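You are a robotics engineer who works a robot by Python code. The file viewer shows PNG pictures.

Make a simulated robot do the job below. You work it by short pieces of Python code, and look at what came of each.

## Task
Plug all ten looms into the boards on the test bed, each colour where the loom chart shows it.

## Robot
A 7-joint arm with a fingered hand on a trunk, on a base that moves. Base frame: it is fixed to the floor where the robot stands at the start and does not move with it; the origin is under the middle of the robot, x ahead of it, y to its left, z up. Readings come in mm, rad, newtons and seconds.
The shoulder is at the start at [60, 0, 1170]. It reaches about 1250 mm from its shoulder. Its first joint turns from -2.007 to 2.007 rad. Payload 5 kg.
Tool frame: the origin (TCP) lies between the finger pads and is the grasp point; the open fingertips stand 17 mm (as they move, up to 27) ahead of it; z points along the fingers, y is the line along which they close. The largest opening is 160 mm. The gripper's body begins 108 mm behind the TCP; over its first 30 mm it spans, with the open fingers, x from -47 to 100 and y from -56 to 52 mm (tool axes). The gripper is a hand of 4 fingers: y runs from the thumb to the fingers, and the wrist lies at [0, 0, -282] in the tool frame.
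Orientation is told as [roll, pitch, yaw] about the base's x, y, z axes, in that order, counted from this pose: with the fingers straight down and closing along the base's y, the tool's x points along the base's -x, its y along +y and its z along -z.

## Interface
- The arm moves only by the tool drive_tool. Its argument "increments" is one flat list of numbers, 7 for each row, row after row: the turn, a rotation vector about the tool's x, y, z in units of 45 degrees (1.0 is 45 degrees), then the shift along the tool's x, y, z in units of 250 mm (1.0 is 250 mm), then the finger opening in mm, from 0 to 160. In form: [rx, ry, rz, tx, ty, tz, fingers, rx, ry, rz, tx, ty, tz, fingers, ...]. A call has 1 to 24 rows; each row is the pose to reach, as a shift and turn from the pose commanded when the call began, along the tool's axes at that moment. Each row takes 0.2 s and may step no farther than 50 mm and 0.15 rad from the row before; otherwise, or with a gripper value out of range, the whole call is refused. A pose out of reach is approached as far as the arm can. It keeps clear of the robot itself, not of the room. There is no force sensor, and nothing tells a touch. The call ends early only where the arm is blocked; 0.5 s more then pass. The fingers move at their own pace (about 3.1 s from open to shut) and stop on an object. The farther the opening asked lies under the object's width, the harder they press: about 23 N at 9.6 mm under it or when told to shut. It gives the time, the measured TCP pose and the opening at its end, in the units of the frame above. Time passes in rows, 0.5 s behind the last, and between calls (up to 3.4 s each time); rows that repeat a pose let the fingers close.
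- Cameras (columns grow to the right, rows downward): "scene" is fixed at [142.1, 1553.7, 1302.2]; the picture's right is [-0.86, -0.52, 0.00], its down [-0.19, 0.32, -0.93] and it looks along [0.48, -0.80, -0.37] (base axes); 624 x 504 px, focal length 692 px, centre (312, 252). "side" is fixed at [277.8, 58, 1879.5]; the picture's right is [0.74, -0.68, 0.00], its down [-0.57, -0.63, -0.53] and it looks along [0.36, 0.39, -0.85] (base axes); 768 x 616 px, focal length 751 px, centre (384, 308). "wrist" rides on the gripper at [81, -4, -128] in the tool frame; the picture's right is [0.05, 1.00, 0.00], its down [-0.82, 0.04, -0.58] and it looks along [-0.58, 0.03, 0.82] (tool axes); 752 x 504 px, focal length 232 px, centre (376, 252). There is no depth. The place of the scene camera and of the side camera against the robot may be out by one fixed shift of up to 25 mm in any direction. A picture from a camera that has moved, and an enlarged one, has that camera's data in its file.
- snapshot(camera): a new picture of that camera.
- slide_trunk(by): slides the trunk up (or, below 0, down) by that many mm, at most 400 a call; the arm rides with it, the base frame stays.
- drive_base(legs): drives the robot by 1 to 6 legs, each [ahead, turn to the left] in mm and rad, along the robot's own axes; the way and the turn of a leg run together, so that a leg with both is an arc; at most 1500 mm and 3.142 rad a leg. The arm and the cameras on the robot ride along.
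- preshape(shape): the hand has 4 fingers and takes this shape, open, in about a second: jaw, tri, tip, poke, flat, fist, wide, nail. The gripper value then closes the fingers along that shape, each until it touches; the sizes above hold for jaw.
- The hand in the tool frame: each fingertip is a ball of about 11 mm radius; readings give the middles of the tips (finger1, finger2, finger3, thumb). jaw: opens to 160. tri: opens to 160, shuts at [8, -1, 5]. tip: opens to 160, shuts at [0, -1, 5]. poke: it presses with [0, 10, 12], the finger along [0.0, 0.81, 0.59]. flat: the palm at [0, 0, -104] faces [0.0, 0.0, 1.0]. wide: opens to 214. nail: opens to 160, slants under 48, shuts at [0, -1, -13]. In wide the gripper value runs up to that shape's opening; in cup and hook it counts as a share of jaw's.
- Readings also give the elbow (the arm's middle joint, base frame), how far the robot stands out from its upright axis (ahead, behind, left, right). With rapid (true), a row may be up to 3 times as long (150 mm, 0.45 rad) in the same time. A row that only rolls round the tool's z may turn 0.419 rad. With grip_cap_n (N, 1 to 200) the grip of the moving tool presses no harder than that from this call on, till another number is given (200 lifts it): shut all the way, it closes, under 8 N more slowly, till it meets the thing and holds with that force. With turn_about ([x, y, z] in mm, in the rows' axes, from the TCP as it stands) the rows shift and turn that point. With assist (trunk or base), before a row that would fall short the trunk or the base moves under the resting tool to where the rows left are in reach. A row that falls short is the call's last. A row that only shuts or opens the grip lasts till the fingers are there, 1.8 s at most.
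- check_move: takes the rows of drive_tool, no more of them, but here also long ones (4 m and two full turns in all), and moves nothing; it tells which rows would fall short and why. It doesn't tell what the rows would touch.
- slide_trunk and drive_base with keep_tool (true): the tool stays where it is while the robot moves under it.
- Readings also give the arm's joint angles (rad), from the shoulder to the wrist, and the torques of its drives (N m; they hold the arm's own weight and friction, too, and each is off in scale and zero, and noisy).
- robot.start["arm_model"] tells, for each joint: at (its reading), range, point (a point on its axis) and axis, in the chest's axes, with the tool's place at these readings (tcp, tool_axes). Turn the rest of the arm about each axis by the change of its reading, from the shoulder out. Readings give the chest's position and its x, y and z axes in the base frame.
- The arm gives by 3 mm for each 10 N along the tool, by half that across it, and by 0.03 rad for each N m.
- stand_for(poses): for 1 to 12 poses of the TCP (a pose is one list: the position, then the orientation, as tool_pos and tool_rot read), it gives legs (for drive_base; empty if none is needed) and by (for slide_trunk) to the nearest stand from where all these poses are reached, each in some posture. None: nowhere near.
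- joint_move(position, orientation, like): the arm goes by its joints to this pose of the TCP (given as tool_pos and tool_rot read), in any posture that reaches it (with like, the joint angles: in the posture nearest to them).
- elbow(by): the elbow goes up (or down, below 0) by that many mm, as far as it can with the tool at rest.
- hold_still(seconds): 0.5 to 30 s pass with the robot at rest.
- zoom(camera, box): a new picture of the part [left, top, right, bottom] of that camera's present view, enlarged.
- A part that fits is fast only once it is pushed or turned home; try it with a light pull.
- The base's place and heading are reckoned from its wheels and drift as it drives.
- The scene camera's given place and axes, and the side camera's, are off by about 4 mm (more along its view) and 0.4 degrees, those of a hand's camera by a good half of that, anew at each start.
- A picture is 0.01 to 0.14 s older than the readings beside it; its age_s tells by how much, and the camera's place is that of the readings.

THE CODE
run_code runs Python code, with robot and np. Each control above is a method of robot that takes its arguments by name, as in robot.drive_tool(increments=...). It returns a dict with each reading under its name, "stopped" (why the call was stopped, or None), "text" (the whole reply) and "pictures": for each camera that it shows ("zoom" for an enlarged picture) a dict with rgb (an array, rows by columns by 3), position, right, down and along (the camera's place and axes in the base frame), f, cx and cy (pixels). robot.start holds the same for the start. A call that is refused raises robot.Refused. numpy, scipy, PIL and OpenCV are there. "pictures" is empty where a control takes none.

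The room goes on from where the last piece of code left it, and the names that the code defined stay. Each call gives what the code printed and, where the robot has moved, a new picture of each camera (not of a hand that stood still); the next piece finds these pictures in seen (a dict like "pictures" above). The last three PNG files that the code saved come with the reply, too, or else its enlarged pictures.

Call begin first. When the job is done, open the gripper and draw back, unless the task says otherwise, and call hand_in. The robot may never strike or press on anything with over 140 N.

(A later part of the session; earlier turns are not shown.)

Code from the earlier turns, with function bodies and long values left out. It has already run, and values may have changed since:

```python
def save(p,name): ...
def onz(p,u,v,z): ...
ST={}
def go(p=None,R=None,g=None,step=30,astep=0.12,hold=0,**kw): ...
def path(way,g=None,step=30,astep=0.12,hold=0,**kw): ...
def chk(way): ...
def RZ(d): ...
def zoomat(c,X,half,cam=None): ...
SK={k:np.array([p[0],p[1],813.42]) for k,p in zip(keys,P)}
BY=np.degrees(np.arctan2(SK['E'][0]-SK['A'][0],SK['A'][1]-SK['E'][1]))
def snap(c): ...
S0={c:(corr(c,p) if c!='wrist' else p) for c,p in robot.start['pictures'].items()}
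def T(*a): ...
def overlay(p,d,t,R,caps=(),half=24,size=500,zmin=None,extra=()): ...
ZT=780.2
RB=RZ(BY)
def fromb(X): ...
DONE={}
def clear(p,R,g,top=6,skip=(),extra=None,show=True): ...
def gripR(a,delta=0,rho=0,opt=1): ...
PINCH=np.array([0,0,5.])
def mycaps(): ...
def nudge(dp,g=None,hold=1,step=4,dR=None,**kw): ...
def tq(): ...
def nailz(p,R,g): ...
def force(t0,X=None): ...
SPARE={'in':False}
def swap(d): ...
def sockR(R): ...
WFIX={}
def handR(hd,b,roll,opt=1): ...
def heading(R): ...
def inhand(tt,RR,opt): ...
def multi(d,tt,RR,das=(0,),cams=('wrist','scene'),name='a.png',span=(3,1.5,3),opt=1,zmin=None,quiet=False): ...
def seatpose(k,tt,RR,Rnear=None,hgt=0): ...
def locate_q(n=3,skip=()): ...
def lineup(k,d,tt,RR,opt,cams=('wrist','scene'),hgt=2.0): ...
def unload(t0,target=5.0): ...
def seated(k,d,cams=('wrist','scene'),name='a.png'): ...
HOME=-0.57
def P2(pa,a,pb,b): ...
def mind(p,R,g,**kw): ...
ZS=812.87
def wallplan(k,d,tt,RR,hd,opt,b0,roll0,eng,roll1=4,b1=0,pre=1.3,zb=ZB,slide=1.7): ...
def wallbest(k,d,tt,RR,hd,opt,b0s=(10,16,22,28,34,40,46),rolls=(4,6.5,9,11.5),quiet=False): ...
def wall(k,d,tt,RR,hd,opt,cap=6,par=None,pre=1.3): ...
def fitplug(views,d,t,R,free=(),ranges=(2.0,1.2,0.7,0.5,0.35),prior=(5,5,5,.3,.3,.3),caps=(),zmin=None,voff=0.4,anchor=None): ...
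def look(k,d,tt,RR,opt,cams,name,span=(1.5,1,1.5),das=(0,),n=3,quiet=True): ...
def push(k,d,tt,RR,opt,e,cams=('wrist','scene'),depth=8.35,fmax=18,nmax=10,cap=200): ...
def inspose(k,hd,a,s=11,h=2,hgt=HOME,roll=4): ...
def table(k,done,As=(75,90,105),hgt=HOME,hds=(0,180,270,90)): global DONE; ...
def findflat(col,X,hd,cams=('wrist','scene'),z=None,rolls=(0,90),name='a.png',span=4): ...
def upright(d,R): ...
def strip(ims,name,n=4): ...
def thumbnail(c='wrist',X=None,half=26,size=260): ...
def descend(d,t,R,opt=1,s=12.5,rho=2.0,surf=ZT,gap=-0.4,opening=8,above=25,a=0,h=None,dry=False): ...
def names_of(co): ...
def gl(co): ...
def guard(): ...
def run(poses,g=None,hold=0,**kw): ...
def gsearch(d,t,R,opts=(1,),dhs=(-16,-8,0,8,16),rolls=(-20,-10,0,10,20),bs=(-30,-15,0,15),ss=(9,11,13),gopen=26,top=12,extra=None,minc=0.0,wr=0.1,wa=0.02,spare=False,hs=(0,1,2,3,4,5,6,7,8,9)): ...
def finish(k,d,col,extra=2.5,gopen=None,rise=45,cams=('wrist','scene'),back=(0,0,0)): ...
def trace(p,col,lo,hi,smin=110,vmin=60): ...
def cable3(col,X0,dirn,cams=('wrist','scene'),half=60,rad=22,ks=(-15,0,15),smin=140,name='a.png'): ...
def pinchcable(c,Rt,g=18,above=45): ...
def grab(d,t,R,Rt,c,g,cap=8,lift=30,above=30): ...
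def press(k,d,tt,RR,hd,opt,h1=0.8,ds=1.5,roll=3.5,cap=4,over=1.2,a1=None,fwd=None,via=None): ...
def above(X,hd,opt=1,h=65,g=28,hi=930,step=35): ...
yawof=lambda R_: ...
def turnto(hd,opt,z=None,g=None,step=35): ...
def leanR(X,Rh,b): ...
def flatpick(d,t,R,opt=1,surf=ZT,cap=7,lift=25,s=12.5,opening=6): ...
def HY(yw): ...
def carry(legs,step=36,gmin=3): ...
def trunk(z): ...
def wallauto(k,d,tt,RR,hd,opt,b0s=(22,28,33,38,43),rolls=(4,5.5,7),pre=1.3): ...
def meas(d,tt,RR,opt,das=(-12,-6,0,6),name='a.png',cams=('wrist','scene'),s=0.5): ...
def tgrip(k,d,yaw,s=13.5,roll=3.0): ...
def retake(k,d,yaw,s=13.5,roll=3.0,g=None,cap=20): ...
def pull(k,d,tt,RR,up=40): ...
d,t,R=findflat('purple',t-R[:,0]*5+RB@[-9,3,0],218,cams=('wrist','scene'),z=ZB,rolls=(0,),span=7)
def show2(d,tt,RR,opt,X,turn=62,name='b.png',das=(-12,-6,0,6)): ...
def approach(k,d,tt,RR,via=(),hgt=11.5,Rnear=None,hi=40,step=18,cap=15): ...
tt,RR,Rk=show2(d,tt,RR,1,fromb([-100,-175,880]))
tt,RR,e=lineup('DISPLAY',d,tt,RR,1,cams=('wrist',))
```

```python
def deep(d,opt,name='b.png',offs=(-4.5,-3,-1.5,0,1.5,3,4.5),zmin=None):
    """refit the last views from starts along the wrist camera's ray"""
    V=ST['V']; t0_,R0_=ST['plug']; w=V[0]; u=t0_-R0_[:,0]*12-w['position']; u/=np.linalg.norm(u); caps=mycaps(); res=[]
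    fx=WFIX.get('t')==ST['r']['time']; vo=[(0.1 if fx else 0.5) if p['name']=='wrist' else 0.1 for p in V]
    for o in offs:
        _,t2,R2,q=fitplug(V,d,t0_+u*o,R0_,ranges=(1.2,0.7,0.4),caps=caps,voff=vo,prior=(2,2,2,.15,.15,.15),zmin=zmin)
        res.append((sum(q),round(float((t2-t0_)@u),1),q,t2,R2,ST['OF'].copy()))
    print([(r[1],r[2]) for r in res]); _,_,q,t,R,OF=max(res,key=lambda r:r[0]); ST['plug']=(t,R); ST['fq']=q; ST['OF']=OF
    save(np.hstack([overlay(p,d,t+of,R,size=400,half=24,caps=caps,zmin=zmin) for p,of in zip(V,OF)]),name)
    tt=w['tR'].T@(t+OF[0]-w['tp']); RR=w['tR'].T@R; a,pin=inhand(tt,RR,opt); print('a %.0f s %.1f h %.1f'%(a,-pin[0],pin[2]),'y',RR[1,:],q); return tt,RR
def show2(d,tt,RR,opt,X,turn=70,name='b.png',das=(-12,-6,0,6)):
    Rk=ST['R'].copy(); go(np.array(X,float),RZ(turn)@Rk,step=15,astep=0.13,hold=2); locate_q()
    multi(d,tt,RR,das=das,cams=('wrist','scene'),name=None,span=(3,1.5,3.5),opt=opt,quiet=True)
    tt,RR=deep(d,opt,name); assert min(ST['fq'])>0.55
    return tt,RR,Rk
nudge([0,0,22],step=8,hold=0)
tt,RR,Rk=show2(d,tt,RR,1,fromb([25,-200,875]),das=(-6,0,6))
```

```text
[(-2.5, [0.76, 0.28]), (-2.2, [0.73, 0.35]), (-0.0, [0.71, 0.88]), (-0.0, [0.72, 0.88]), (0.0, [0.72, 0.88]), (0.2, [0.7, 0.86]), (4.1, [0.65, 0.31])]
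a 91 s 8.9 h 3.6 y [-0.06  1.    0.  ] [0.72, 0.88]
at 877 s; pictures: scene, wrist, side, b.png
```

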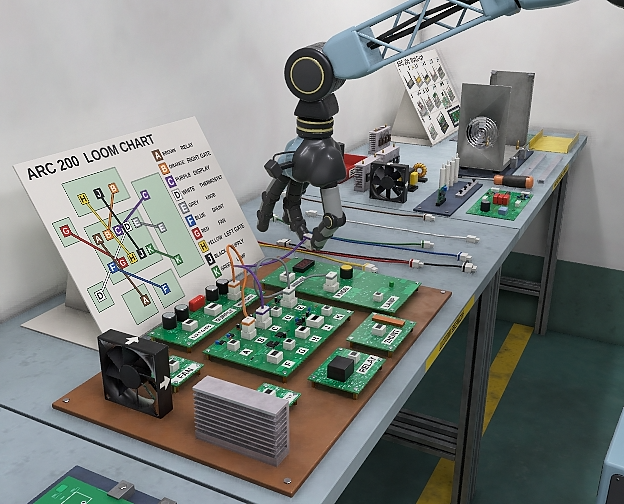

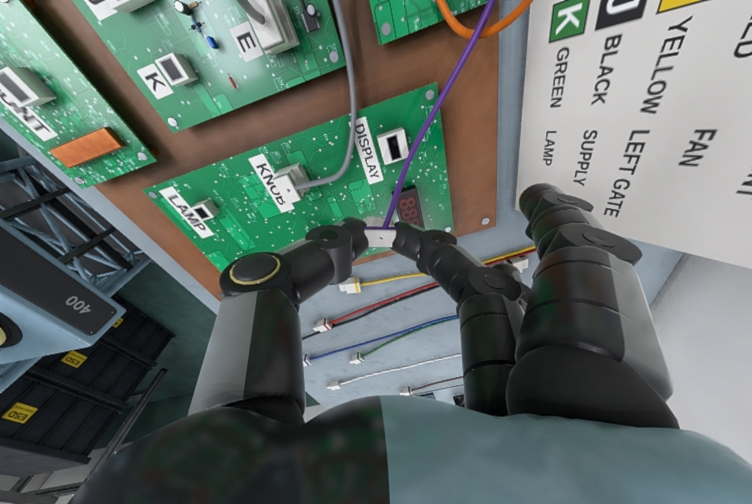

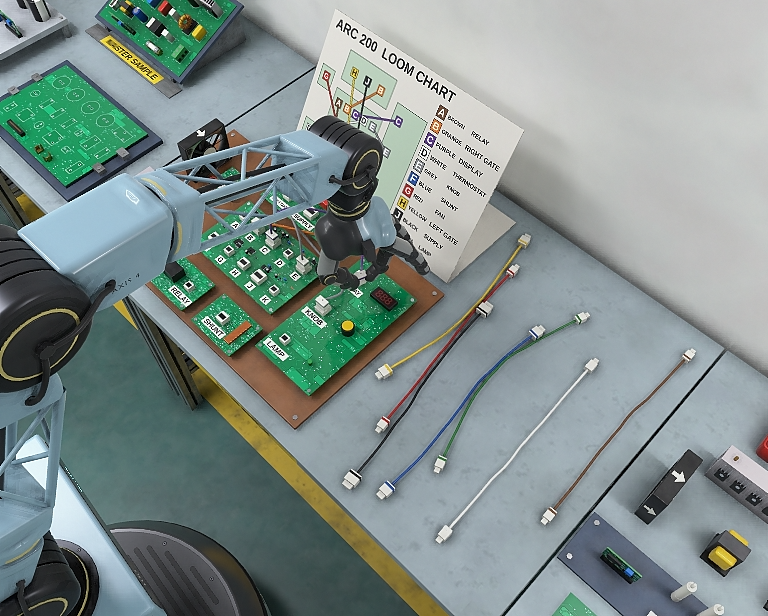

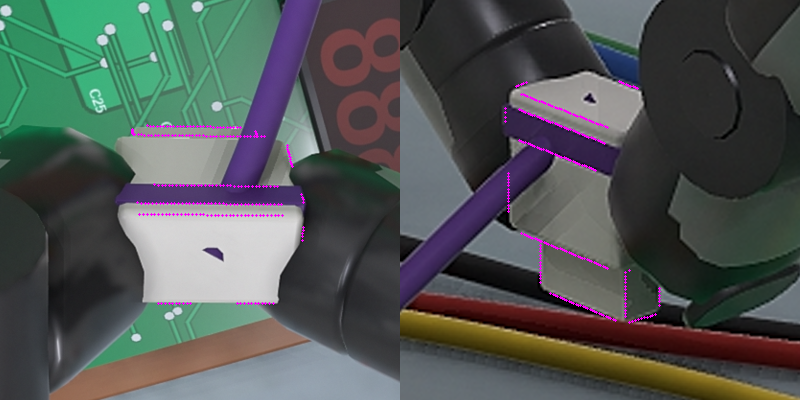

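```python
approach('DISPLAY',d,tt,RR,Rnear=Rk,hi=22,hgt=12)
tt,RR,e=lineup('DISPLAY',d,tt,RR,1,cams=('wrist',),hgt=2.5)
tt,RR,e=push('DISPLAY',d,tt,RR,1,e,cams=('wrist',),cap=20)
```

```text
seat clear [(4.3, 'dispb', 'tnail'), (6.5, 'dispb', 'fnail'), (7.1, 'dispb', 'ttip'), (11.2, 'disp', 'ftip')]
nose [-0.11  1.37  3.64] turn [-0.2 -0.3  0.2] [0.69] a 91 s 8.9 h 3.6 g 12.6 fix 2
nose [-0.59 -0.23  2.2 ] turn [-0.  -0.3  0.1] [0.68] a 91 s 8.9 h 3.6 g 12.6 fix 2
nose [0.53 0.47 3.23] turn [-0.1 -0.4  0.1] [0.67] a 91 s 8.9 h 3.7 g 12.6 fix 2
nose [-0.44  0.26  2.03] turn [-0.1 -0.4  0.2] [0.68] a 91 s 8.8 h 3.7 g 12.6 fix 2
nose [ 0.42 -1.45  3.31] turn [ 2.9 -0.3 -1.5] [0.69] a 91 s 8.6 h 3.8 g 12.6 fix 2
nose [1.38 0.74 0.63] turn [ 0.7 -1.1  0.2] [0.73] a 92 s 8.8 h 3.8 g 11.4 fix 1
    F [0. 0. 1.] cmd 3.0
nose [ 1.25  0.52 -2.06] turn [ 0.7 -2.8  0.2] [0.71] a 93 s 8.9 h 3.7 g 11.4 fix 0
    F [1. 1. 2.] cmd 5.2
nose [ 0.97  0.26 -2.44] turn [ 0.7 -5.5  0.1] [0.72] a 96 s 8.9 h 3.6 g 11.5 fix 1
    F [0. 1. 6.] cmd 8.2
nose [ 1.43  0.21 -3.6 ] turn [ 2.1 -5.9 -0.7] [0.75] a 96 s 8.8 h 3.5 g 12.0 fix 1
    F [-0.  1.  8.] cmd 11.2
nose [-0.4   0.39 -8.52] turn [ 1.3 -2.  -0.5] [0.67] a 92 s 8.3 h 3.1 g 12.1 fix 0
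    F [1. 0. 8.] cmd 14.2
at 886 s; pictures: scene, wrist, side, a.png, b.png
```

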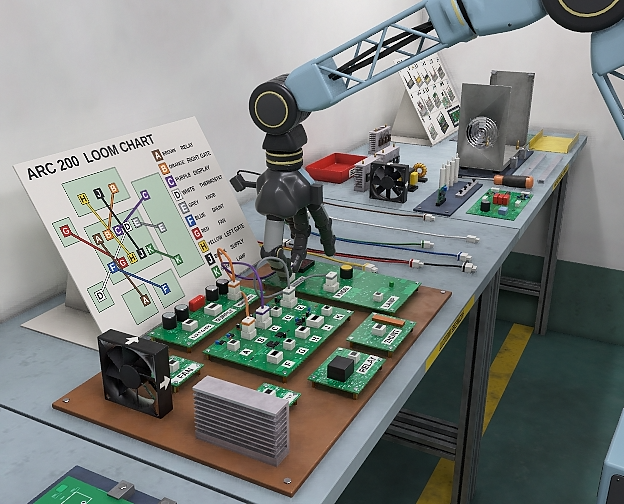

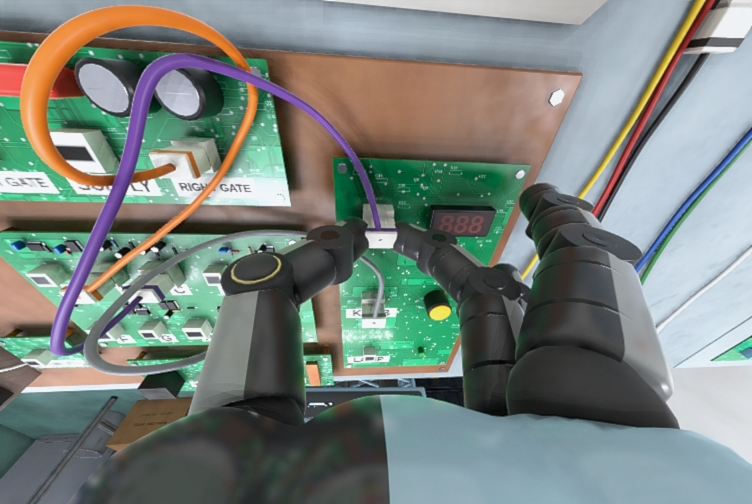

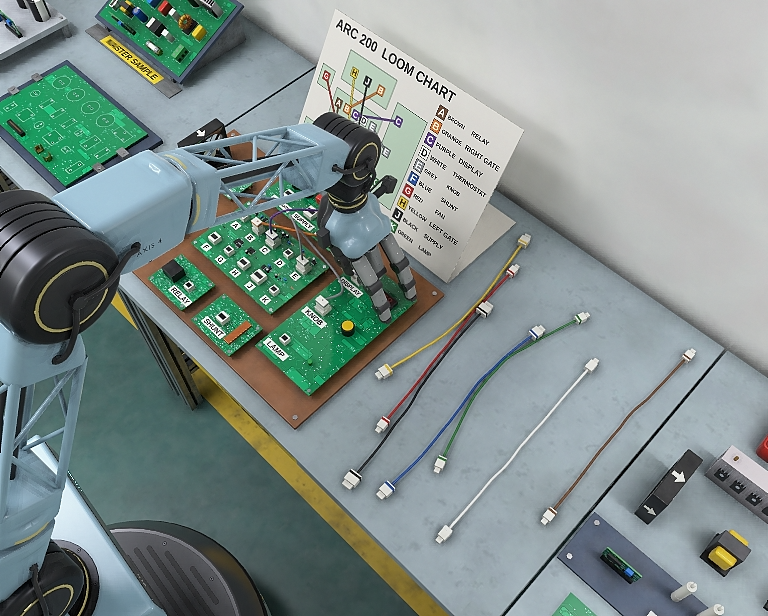

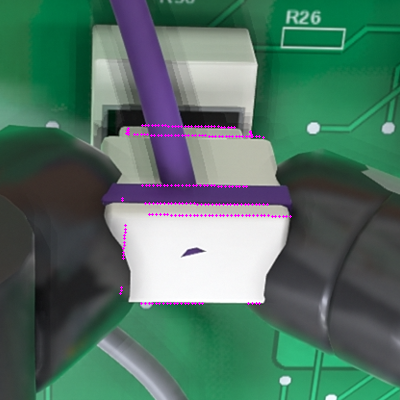

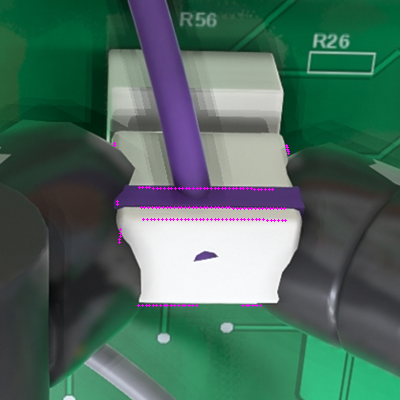

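```python
e=finish('DISPLAY',d,'purple',extra=2.0,rise=50)
nudge([-10,0,70],step=12,hold=1)
look.__defaults__=((1.5,0.5,1.5),(0,),3,True)
save(zoomat('side',fromb([0,-30,830]),200),'b.png')
strip([thumbnail('side',X=onz(S0['side'],*uv,786),half=28,size=300) for uv in [(524,241),(513,271),(484,310),(536,332),(583,318),(591,365),(688,355),(548,516),(384,372),(383,424),(351,479),(386,490),(440,464),(443,534)]],'c.png',7)
```

```text
press [ 2.  1. 11.] unload [2. 1. 7.]
DISPLAY shoulder [-0.45 -0.23 -0.03] turn [ 0.2 -3.5 -0.2] [0.61, 0.73]
at 894 s; pictures: scene, wrist, side, a.png, b.png
```

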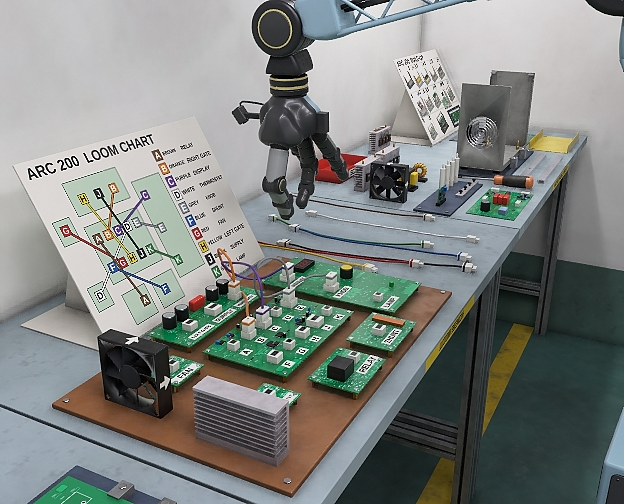

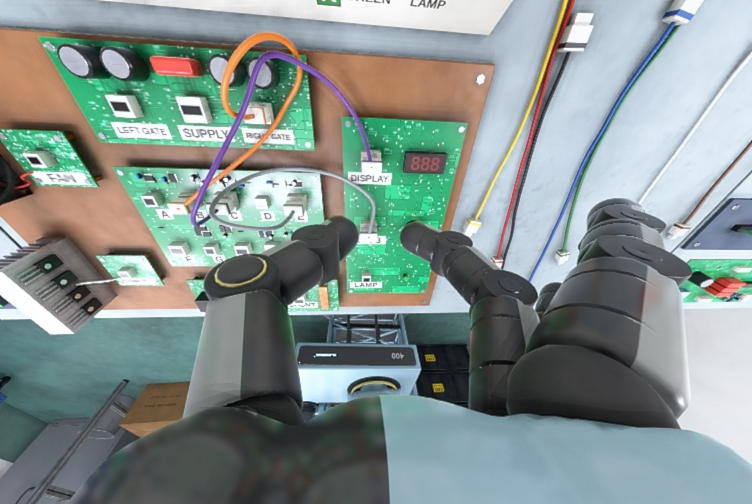

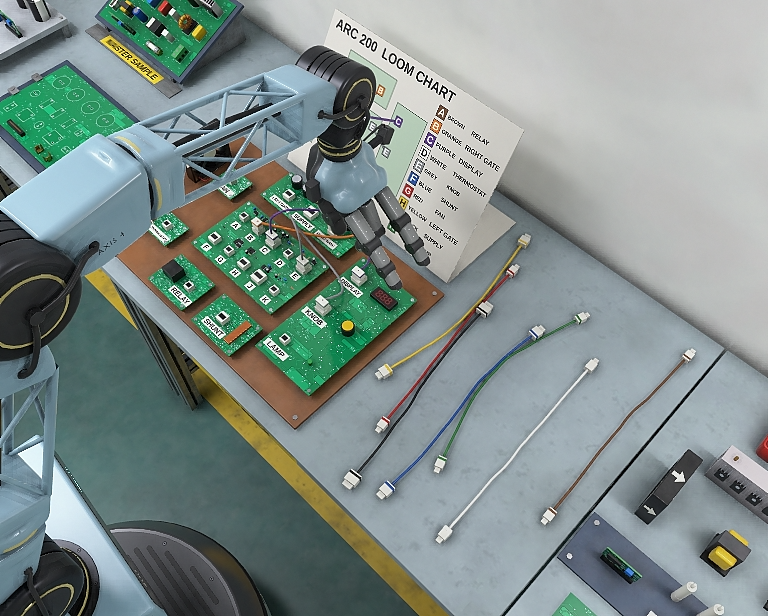

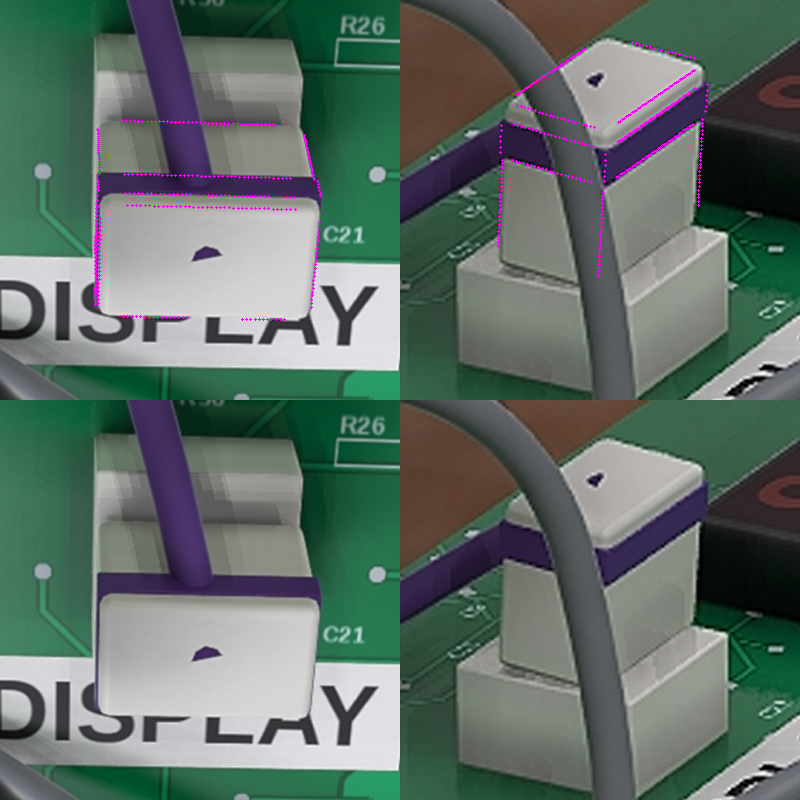

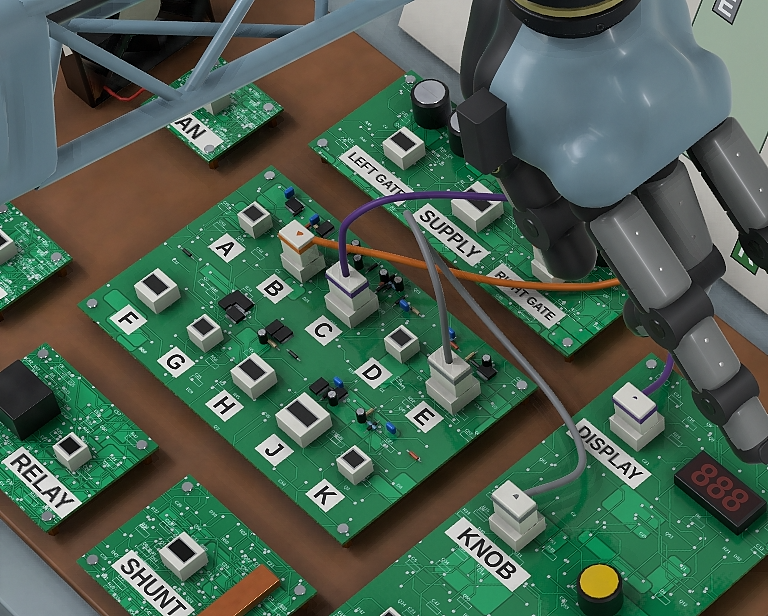

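```python
def reseat(k,d,yaw,col,tilt=None,F=13):
    """pinch the seated plug again, turn it upright and press"""
    t1,R1=ST['plug'] if tilt is None else tilt
    p,Rt,t,Q=tgrip(k,d,yaw,14); DONE.pop(k,None); SPARE['in']=False
    dR=R1@sockR(R1).T; c=t+[0,0,-4]; p1=c+dR@(p-c); Rt1=dR@Rt
    go(p1+[0,0,40],Rt1,g=d['W']+7,step=15,hold=0); go(p1+[0,0,17],Rt1,step=7,hold=1); locate_q(3,skip=(k,)); w=snap('wrist'); ow=w['tp']-ST['p']
    go(p1-ow,Rt1,step=4,hold=1); nudge([0,0,0],g=0,hold=3,grip_cap_n=20); SPARE['in']=True; ST['t0']=tq(); P1=ST['p']
    go(P1+(p-p1)+[0,0,-2],Rt,step=1,astep=0.015,hold=1)
    for i in range(3):
        if force(ST['t0'])[2]>F-3: break
        nudge([0,0,-1.5],step=1.5,hold=1)
    return finish(k,d,col,extra=1.0,rise=50)
e=reseat('DISPLAY',d,180,'purple')
nudge([-10,0,70],step=12,hold=1)
strip([thumbnail('side',X=onz(S0['side'],*uv,786),half=28,size=220) for uv in [(524,241),(513,271),(484,310),(536,332),(583,318),(591,365),(688,355),(384,372),(383,424),(351,479),(386,490),(440,464),(443,534),(548,516)]],'c.png',7)
```

```text
press [ 1. -1. 14.] unload [ 1. -1.  5.]
DISPLAY shoulder [ 0.06 -0.23 -0.57] turn [ 0.1 -0.2  0.4] [0.67, 0.82]
at 911 s; pictures: scene, wrist, side, a.png, c.png
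```

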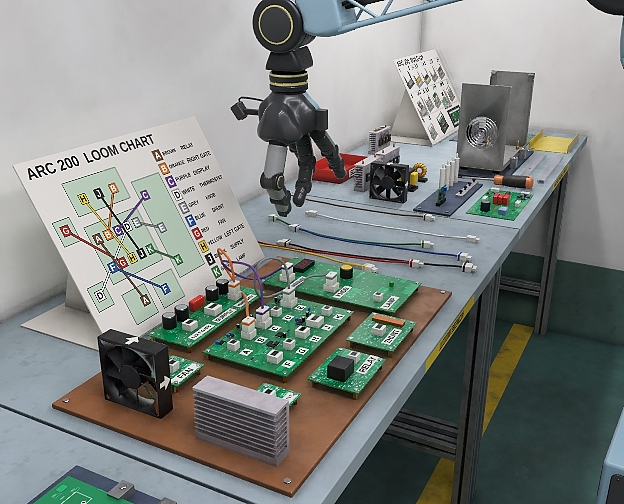

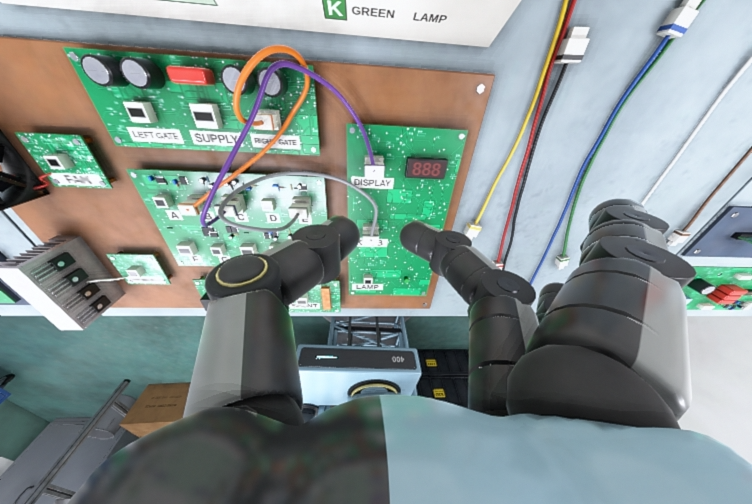

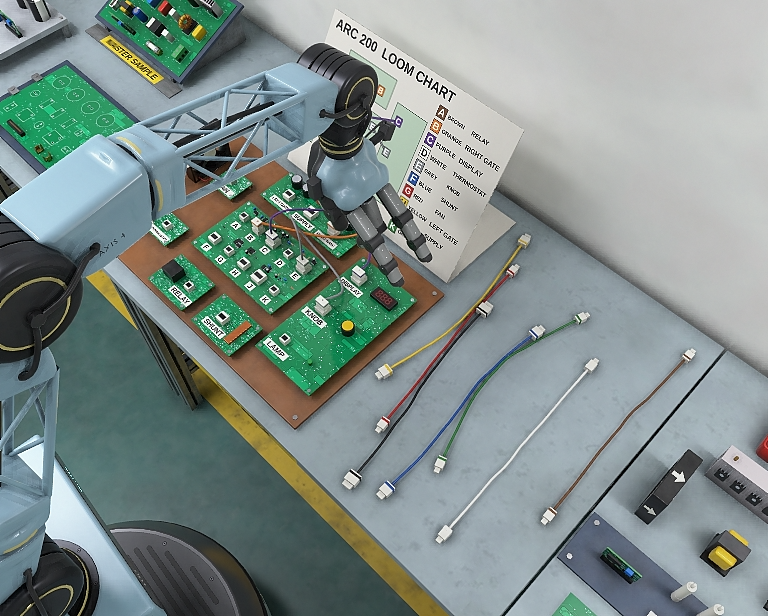

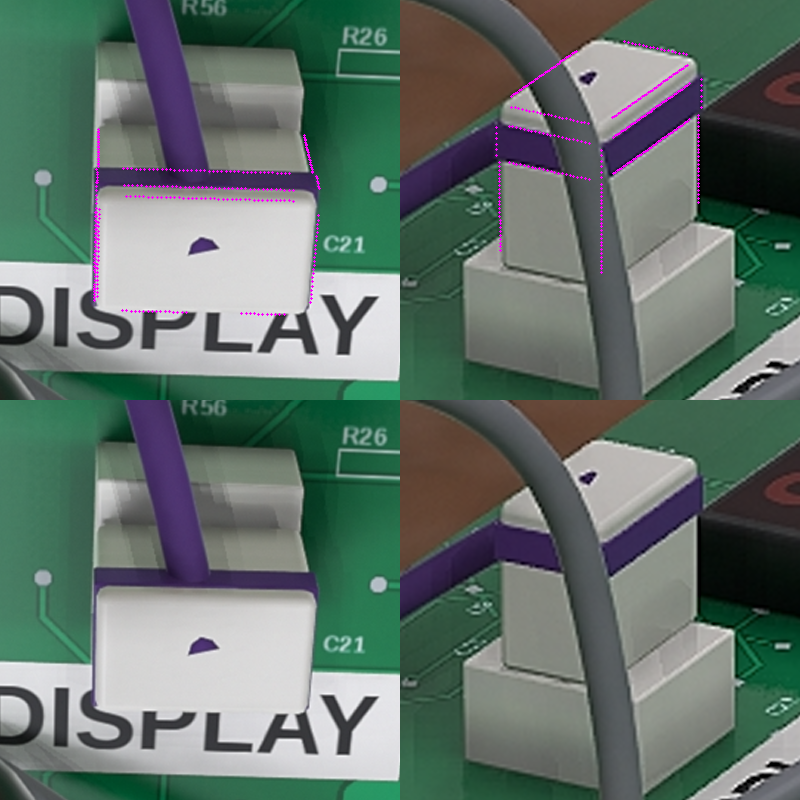

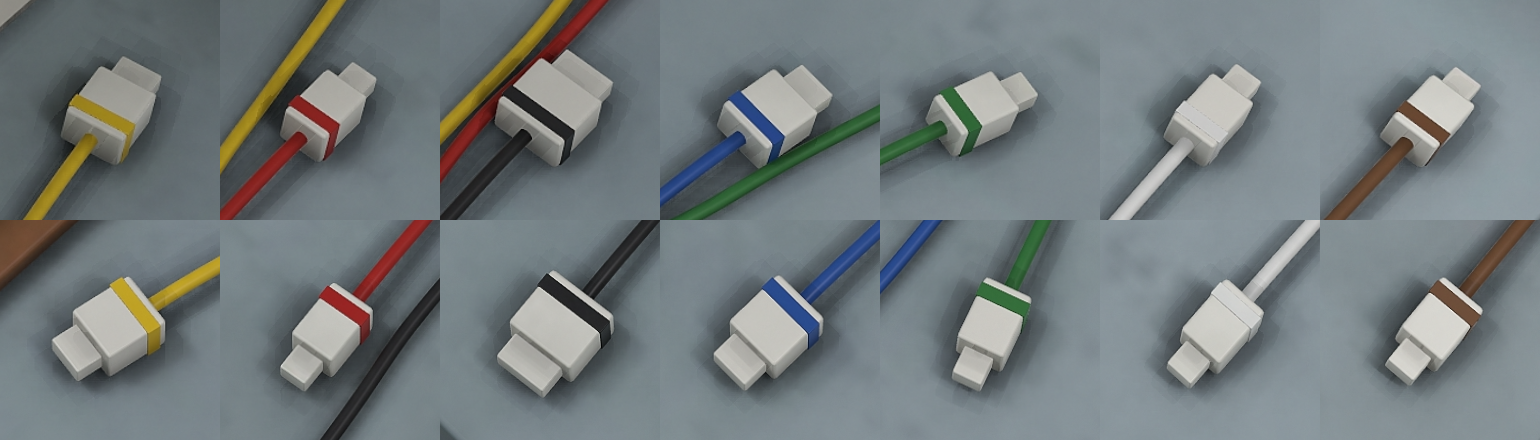

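```python
go(np.array([660,420,960.]),HY(184)); trunk(936); turnto(184,2)
X=onz(S0['side'],548,516,788); print(X)
above(X,184,2,h=60,hi=940)
d,t,R=findflat('brown',X,184,cams=('wrist','scene'),span=6)
descend(d,t,R,opt=2,dry=True,opening=7)
```

```text
trunk None 934.6 [ 0.12  0.26 -0.11  1.78 -0.02  1.1   1.28]
[682.37 153.88 788.  ]
[677.14 151.71 786.04] bed [ -48.19 -651.53  786.04] heading -175 slant 0 roll 0 W 12.95 [0.9, 0.94]
h 7.7 [(-0.3, 'table', 'tnail'), (0.8, 'table', 'fnail'), (2.3, 'table', 'ttip'), (2.9, 'table', 'ftip')]
at 923 s; pictures: scene, wrist, side, a.png
```

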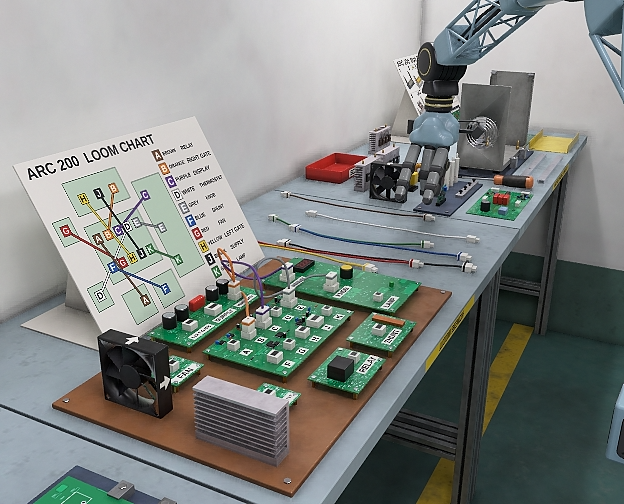

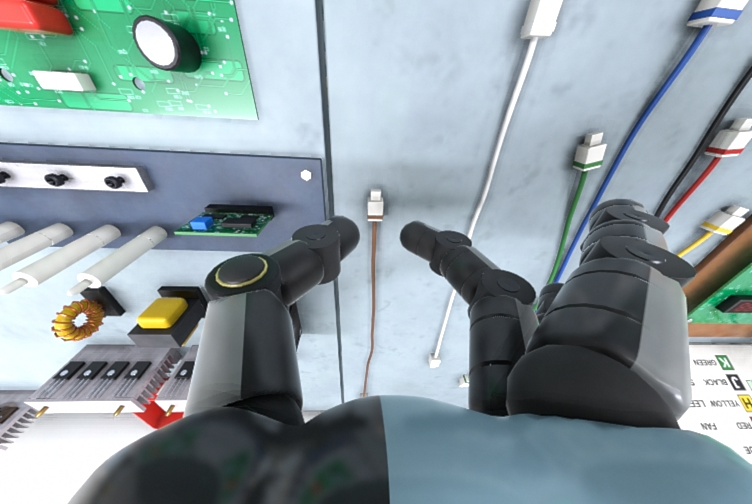

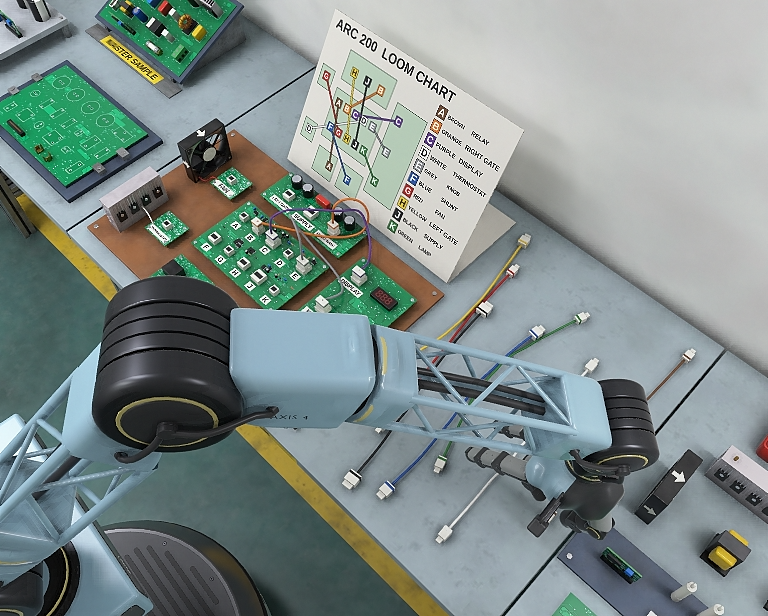

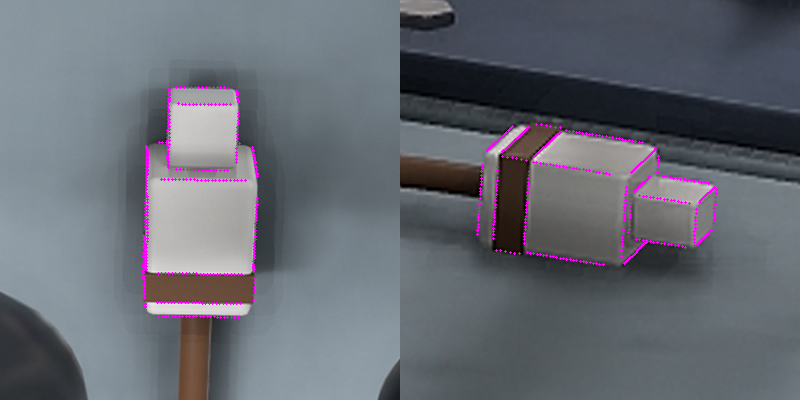

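```python
def edgegrab(d,t,R,opt,surf=ZT,s=12.0,dh=0,roll=0.5,opening=6,gap=-0.6,lift=26):
    Rt=handR(heading(R)+dh,0,roll,opt); c=t-R[:,0]*s; c[2]=0; c[2]=surf+gap-nailz(c-Rt@PINCH,Rt,d['W']).min()
    SPARE['in']=False; m=clear(c-Rt@PINCH,Rt,d['W']+opening,top=3); assert m[0][0]>-0.9
    tt,RR=grab(d,t,R,Rt,c,d['W']+opening,cap=9,lift=lift,above=32)
    tt,RR=meas(d,tt,RR,opt,das=(-10,0,10),s=0.7,name='b.png'); a,pin=inhand(tt,RR,opt)
    assert ST['fq'][0]>0.6 and pin[2]<d['T']/2+3.3 and abs(RR[1,1])>0.97 and ST['r']['grip_width']>d['W']-7.5
    return tt,RR
tt,RR=edgegrab(d,t,R,2)
carry([[([760,170,940],364),([820,200,1080],364),([740,330,1190],364),([740,530,1195],364)],
       [([740,540,1130],364),([680,585,1010],364),([605,625,890],364)]])
save(thumbnail('scene',half=60,size=400),'c.png')
tt,RR=press('LAMP',d,tt,RR,180+BY,2,ds=1.0,a1=20,h1=1.0)
tt,RR=meas(d,tt,RR,2,das=(-16,-8,0,8),s=1.2,cams=('wrist','side'))
```

```text
[(-0.4, 'table', 'tnail'), (-0.2, 'table', 'fnail'), (2.0, 'table', 'ftip')]
camera offset [1.02 0.12 0.72] [0.87] False
closed 10.1
bed [ -48.81 -650.98  811.67] n [-1.   -0.03 -0.01] [0.85, 0.37] a=0.6 pinch [-12.56  -0.5    7.31] y [-0.01 -1.   -0.03] g 10.1
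g 10.0 g 10.0 h1 1.8 [(0.4, 'mainb', 'spn-30'), (1.3, 'sLAMP', 'ttip'), (1.5, 'sLAMP', 'ftip')]
g 9.3 h -0.4
bed [-129.71 -166.57  834.1 ] n [-1.   -0.03 -0.  ] [0.85, 0.86] a=19.8 pinch [-13.5   -0.2    0.63] y [-0.04 -1.    0.08] g 8.2
at 945 s; pictures: scene, wrist, side, b.png, c.png, a.png
```

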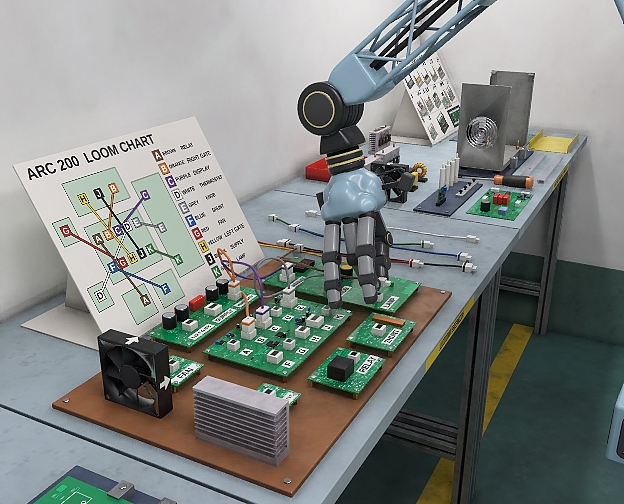

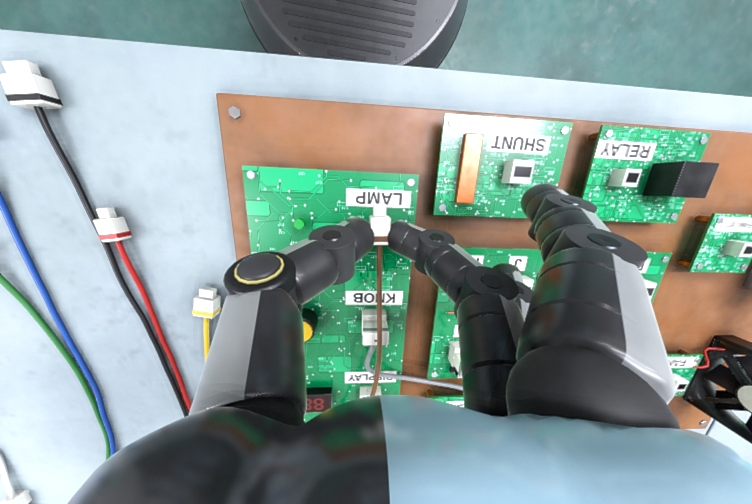

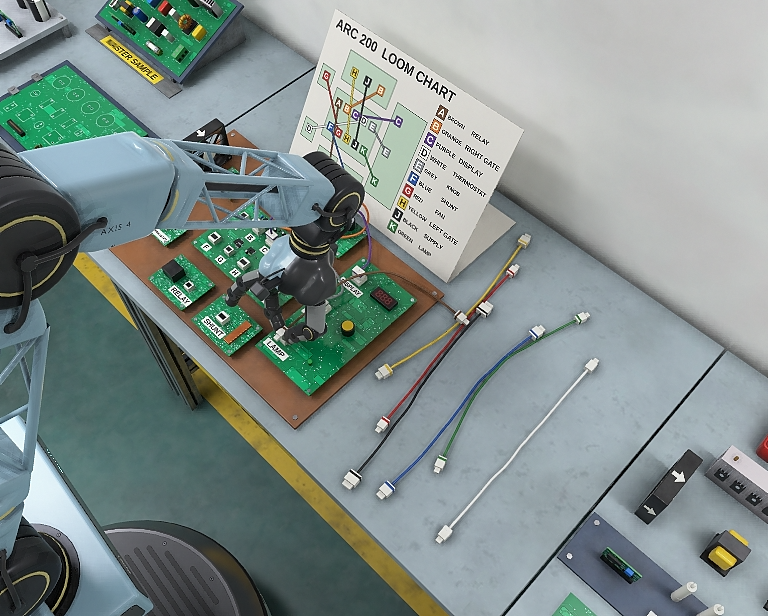

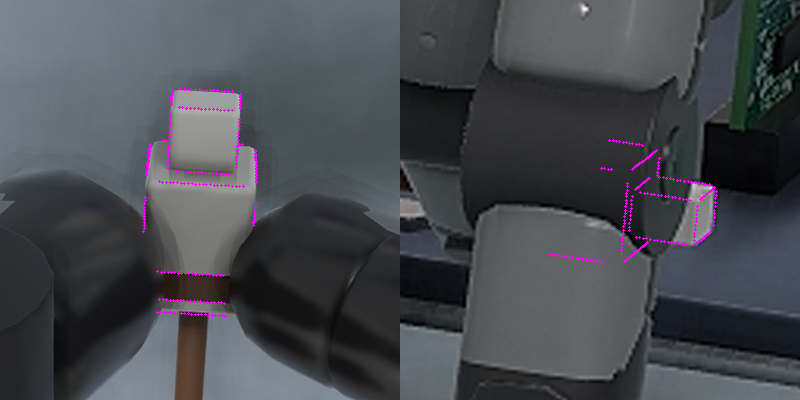

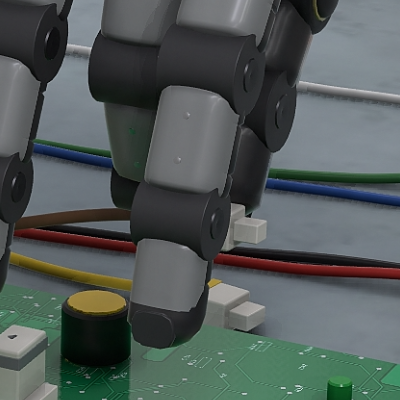

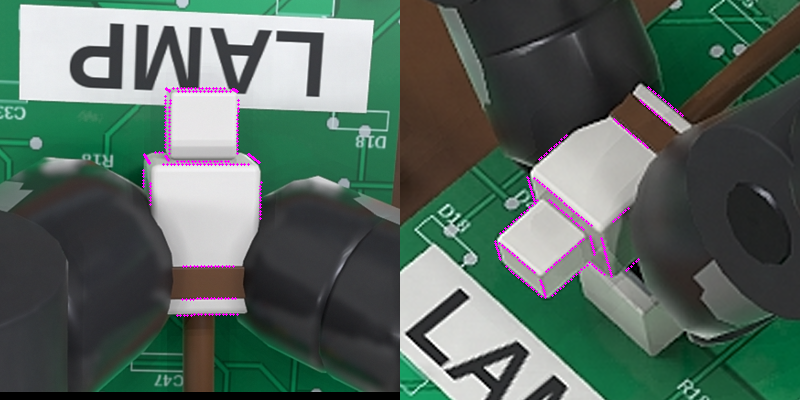

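```python
go(SK['LAMP']+[5,0,50],handR(180+BY,0,3,2),step=12); trunk(786)
tt,RR=wallauto('LAMP',d,tt,RR,180+BY,2)
tt,RR,Rk=show2(d,tt,RR,2,fromb([-110,-175,885]),turn=-90)
def stations(ks,d):
    for k in ks:
        o=[]
        for hd in (0,90,180,270):
            for opt in (1,2):
                G=gripR(18,0,0,opt); RR_=G.T; tt_=PINCH+RR_@[12.5,0,-0.8]; n=RZ(hd+BY)[:,0]; Rb=handR(hd+BY,-18,3.5,opt); c=SK[k].copy(); c[2]=ZS+5.75+1.2; SPARE['in']=True
                m=mind(c-Rb@PINCH,Rb,d['W']-2,skip=('s'+k,)); best=max((wallplan(k,d,tt_,RR_,hd+BY,opt,34,r,2.8)[1] for r in (4,7)))
                if min(m[0],best[0])>-1.0: o.append('%d/o%d p%.1f w%.1f'%(hd,opt,m[0],best[0]))
        print(k,' | '.join(o))
stations(['RELAY','THERMO','FAN','SHUNT','K','G','LGATE','LAMP'],d)
```

```text
trunk None 786.3 [-0.16  0.05 -0.04  1.91  0.06  1.18 -1.55]
wall (33, 4, 2.8, (4.5, 'shb', 'spn30'), 2.8, 47)
[(-6.3, [0.58, 0.3]), (-2.4, [0.81, 0.39]), (-0.2, [0.92, 0.85]), (-0.2, [0.94, 0.88]), (-0.1, [0.92, 0.86]), (1.5, [0.79, 0.34]), (3.9, [0.68, 0.36])]
a 88 s 12.4 h 4.4 y [-0.1  -0.99 -0.02] [0.94, 0.88]
RELAY 90/o1 p1.1 w6.0
THERMO 90/o1 p1.1 w6.0 | 90/o2 p1.1 w6.0 | 270/o1 p1.1 w3.2 | 270/o2 p1.1 w6.0
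FAN 270/o1 p1.1 w6.0 | 270/o2 p1.1 w4.9
SHUNT 0/o2 p1.1 w4.9 | 90/o1 p1.1 w1.9 | 180/o1 p0.9 w4.9 | 270/o2 p1.1 w6.0
K 0/o1 p0.9 w-0.6 | 90/o2 p1.1 w-0.1
G 0/o1 p0.9 w6.0
LGATE 0/o1 p0.9 w4.0
LAMP 0/o2 p1.1 w4.9 | 90/o1 p1.1 w6.0 | 180/o1 p1.1 w4.9 | 180/o2 p0.9 w4.9 | 270/o2 p1.1 w6.0
at 963 s; pictures: scene, wrist, side, b.png
```

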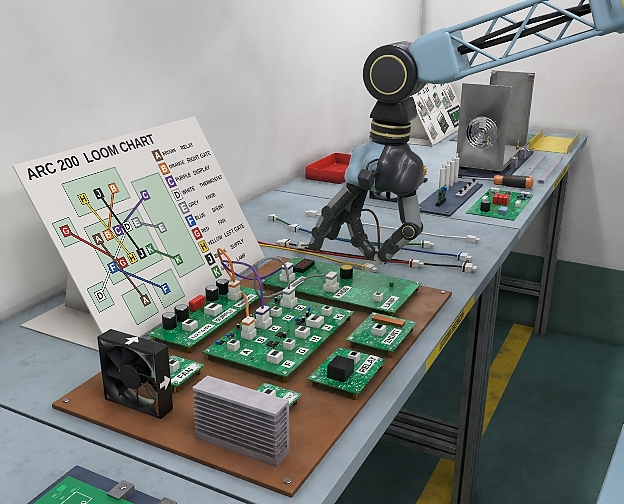

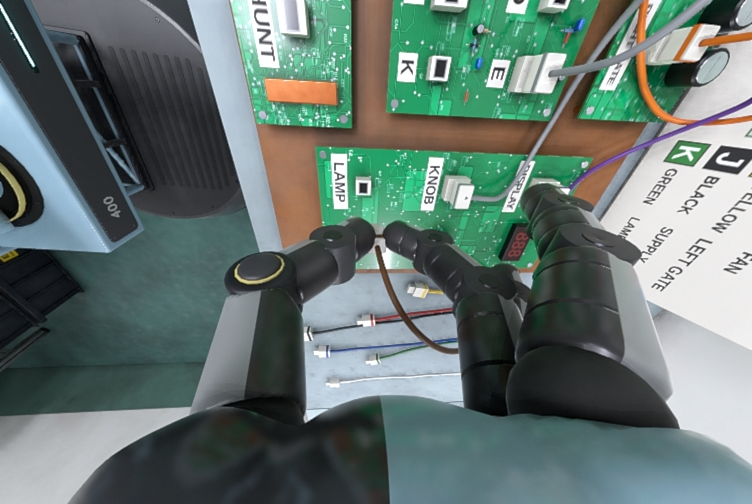

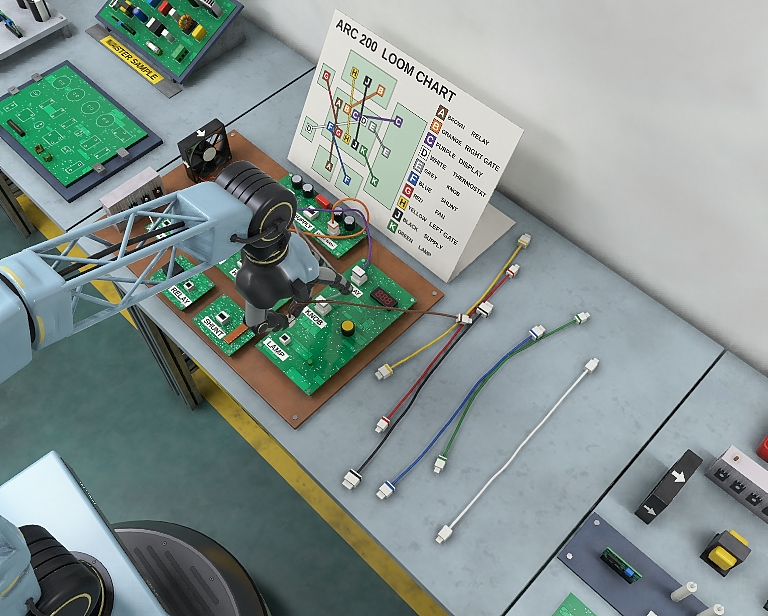

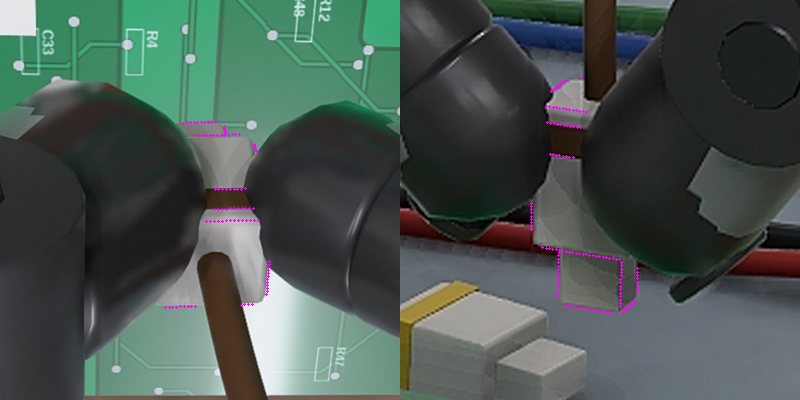

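```python
approach('LAMP',d,tt,RR,Rnear=Rk,hi=25,hgt=12)
tt,RR,e=lineup('LAMP',d,tt,RR,2,cams=('wrist',),hgt=2.5)
tt,RR,e=push('LAMP',d,tt,RR,2,e,cams=('wrist',),cap=18,depth=6.8)
```

```text
seat clear [(7.3, 'dispb', 'tnail'), (9.7, 'sSHUNT', 'spn30'), (10.2, 'dispb', 'fnail'), (10.3, 'dispb', 'ttip')]
nose [-2.54  0.33  4.64] turn [0.4 6.6 0.7] [0.93] a 81 s 11.7 h 4.9 g 6.8 fix 1
nose [-0.57 -0.78  2.55] turn [ 0.7  0.8 -0.4] [0.86] a 81 s 11.7 h 4.8 g 6.8 fix 1
nose [-0.37 -0.12  2.78] turn [-0.1  0.2 -0.4] [0.89] a 80 s 11.7 h 4.8 g 6.8 fix 1
nose [-0.71 -0.39  0.49] turn [-0.5  0.6  0.3] [0.93] a 80 s 11.5 h 4.9 g 6.5 fix 1
    F [-1.  0.  2.] cmd 3.0
nose [-0.8  -0.51 -0.81] turn [-0.7  1.3  0.9] [0.91] a 79 s 11.4 h 4.9 g 6.6 fix 1
    F [-2. -1.  4.] cmd 5.2
nose [-0.65 -0.28 -2.33] turn [-1.2  2.2  0.9] [0.86] a 78 s 11.4 h 4.9 g 6.7 fix 1
    F [-2. -1.  5.] cmd 7.4
nose [-0.42  0.28 -3.94] turn [-1.2  2.   1.6] [0.77] a 79 s 11.2 h 5.0 g 6.8 fix 1
    F [-4. -2.  9.] cmd 10.4
nose [-0.43  0.32 -7.37] turn [0.3 0.8 3. ] [0.82] a 80 s 11.2 h 4.9 g 6.9 fix 1
    F [-4. -2.  8.] cmd 13.4
at 978 s; pictures: scene, wrist, side, a.png, b.png
```

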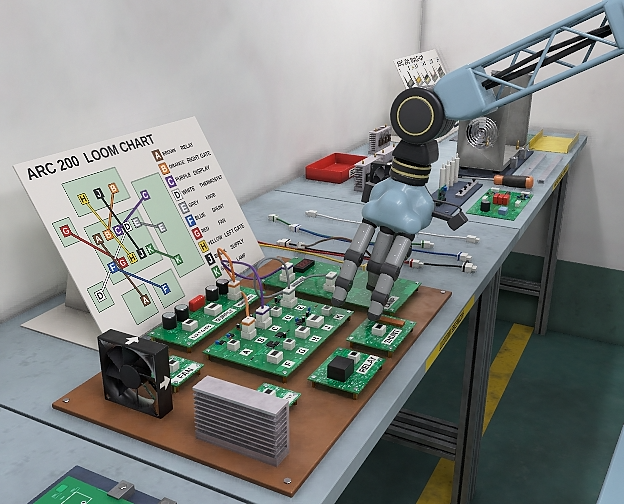

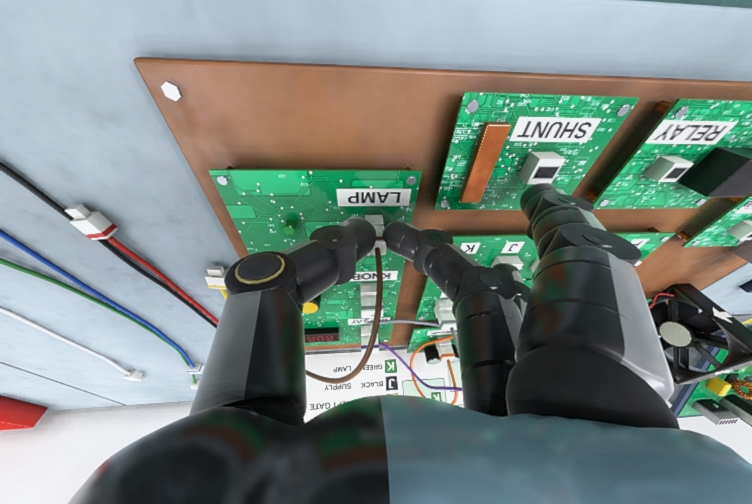

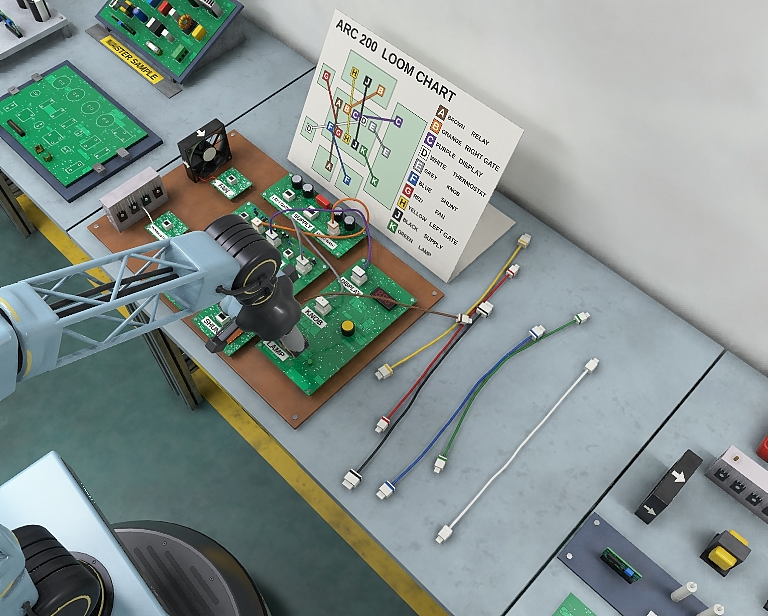

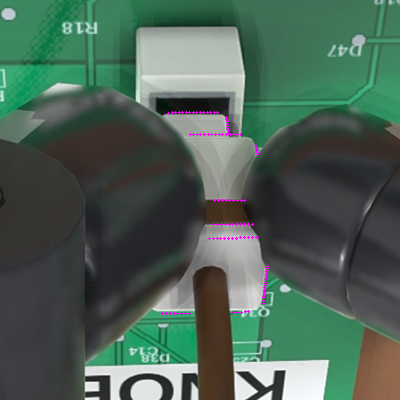

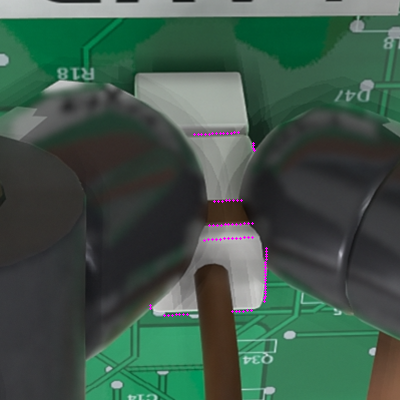

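```python
def convert(k,d,col,yaw,extra=1.0,side=(0,0,0),cams=('wrist',)):
    """let go of the plug standing in k, turn the hand, pinch across the other sides and draw it out"""
    nudge([0,0,-extra],step=1.5,hold=1); unload(ST['t0'])
    nudge([0,0,0],g=d['W']+8,hold=3,grip_cap_n=200); SPARE['in']=False
    nudge([0,0,14],step=4,hold=0); nudge([0,0,20],step=8,hold=0)
    dt=swap(d); p,Rt,t,Q=tgrip(k,dt,yaw); clear(p,Rt,dt['W']+9,top=3)
    go(p+[0,0,36]+RB@np.array(side,float),Rt,g=dt['W']+9,step=10,astep=0.12,hold=1)
    ST['plug']=(t,Q); e=seated(k,dt,name='a.png'); assert e[2]<2.0 and min(ST['fq'])>0.4
    tt,RR=retake(k,dt,yaw,s=13.0+e[2]-HOME)
    tt=tt-RR[:,0]*(e[2]-HOME)
    tt,RR=pull(k,dt,tt,RR); return dt,tt,RR
dt,tt,RR=convert('LAMP',d,'brown',270)
Rh=HY(270+BY)
way=[(fromb([-60,-200,960]),Rh),(fromb([-20,-230,1070]),Rh),(fromb([-60,-170,1150]),Rh),(fromb([-120,-20,1165]),Rh),(fromb([-150,150,1165]),Rh)]
s=chk(way); print(s[:200])
```

```text
[(8.7, 'sLAMP', 'ttip'), (8.9, 'dispb', 'tnail'), (9.0, 'sLAMP', 'ftip')]
LAMP shoulder [ 0.12  0.01 -0.39] turn [-0.1  0.4 -1.2] [0.78, 0.88]
offset [-0.23 -1.07  0.71]
closed 5.2
pull F -7 g 5.4
bed [-119.32 -165.73  852.93] n [-0.03 -0.01 -1.  ] [0.93, 0.87] a=89.7 pinch [-13.9   -0.32  -0.33] y [-0.08  1.   -0.02] g 5.4
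every row is in reach
fingertips at the last pose, as now bent (base frame): [[619.0, 981.0, 1166.0], [537.0, 945.0, 1160.0], [630.0, 922.0, 1170.0], [508.0, 944.0, 1160.0]]
at 993 s; pictures: scene, wrist, side, a.png, b.png
```

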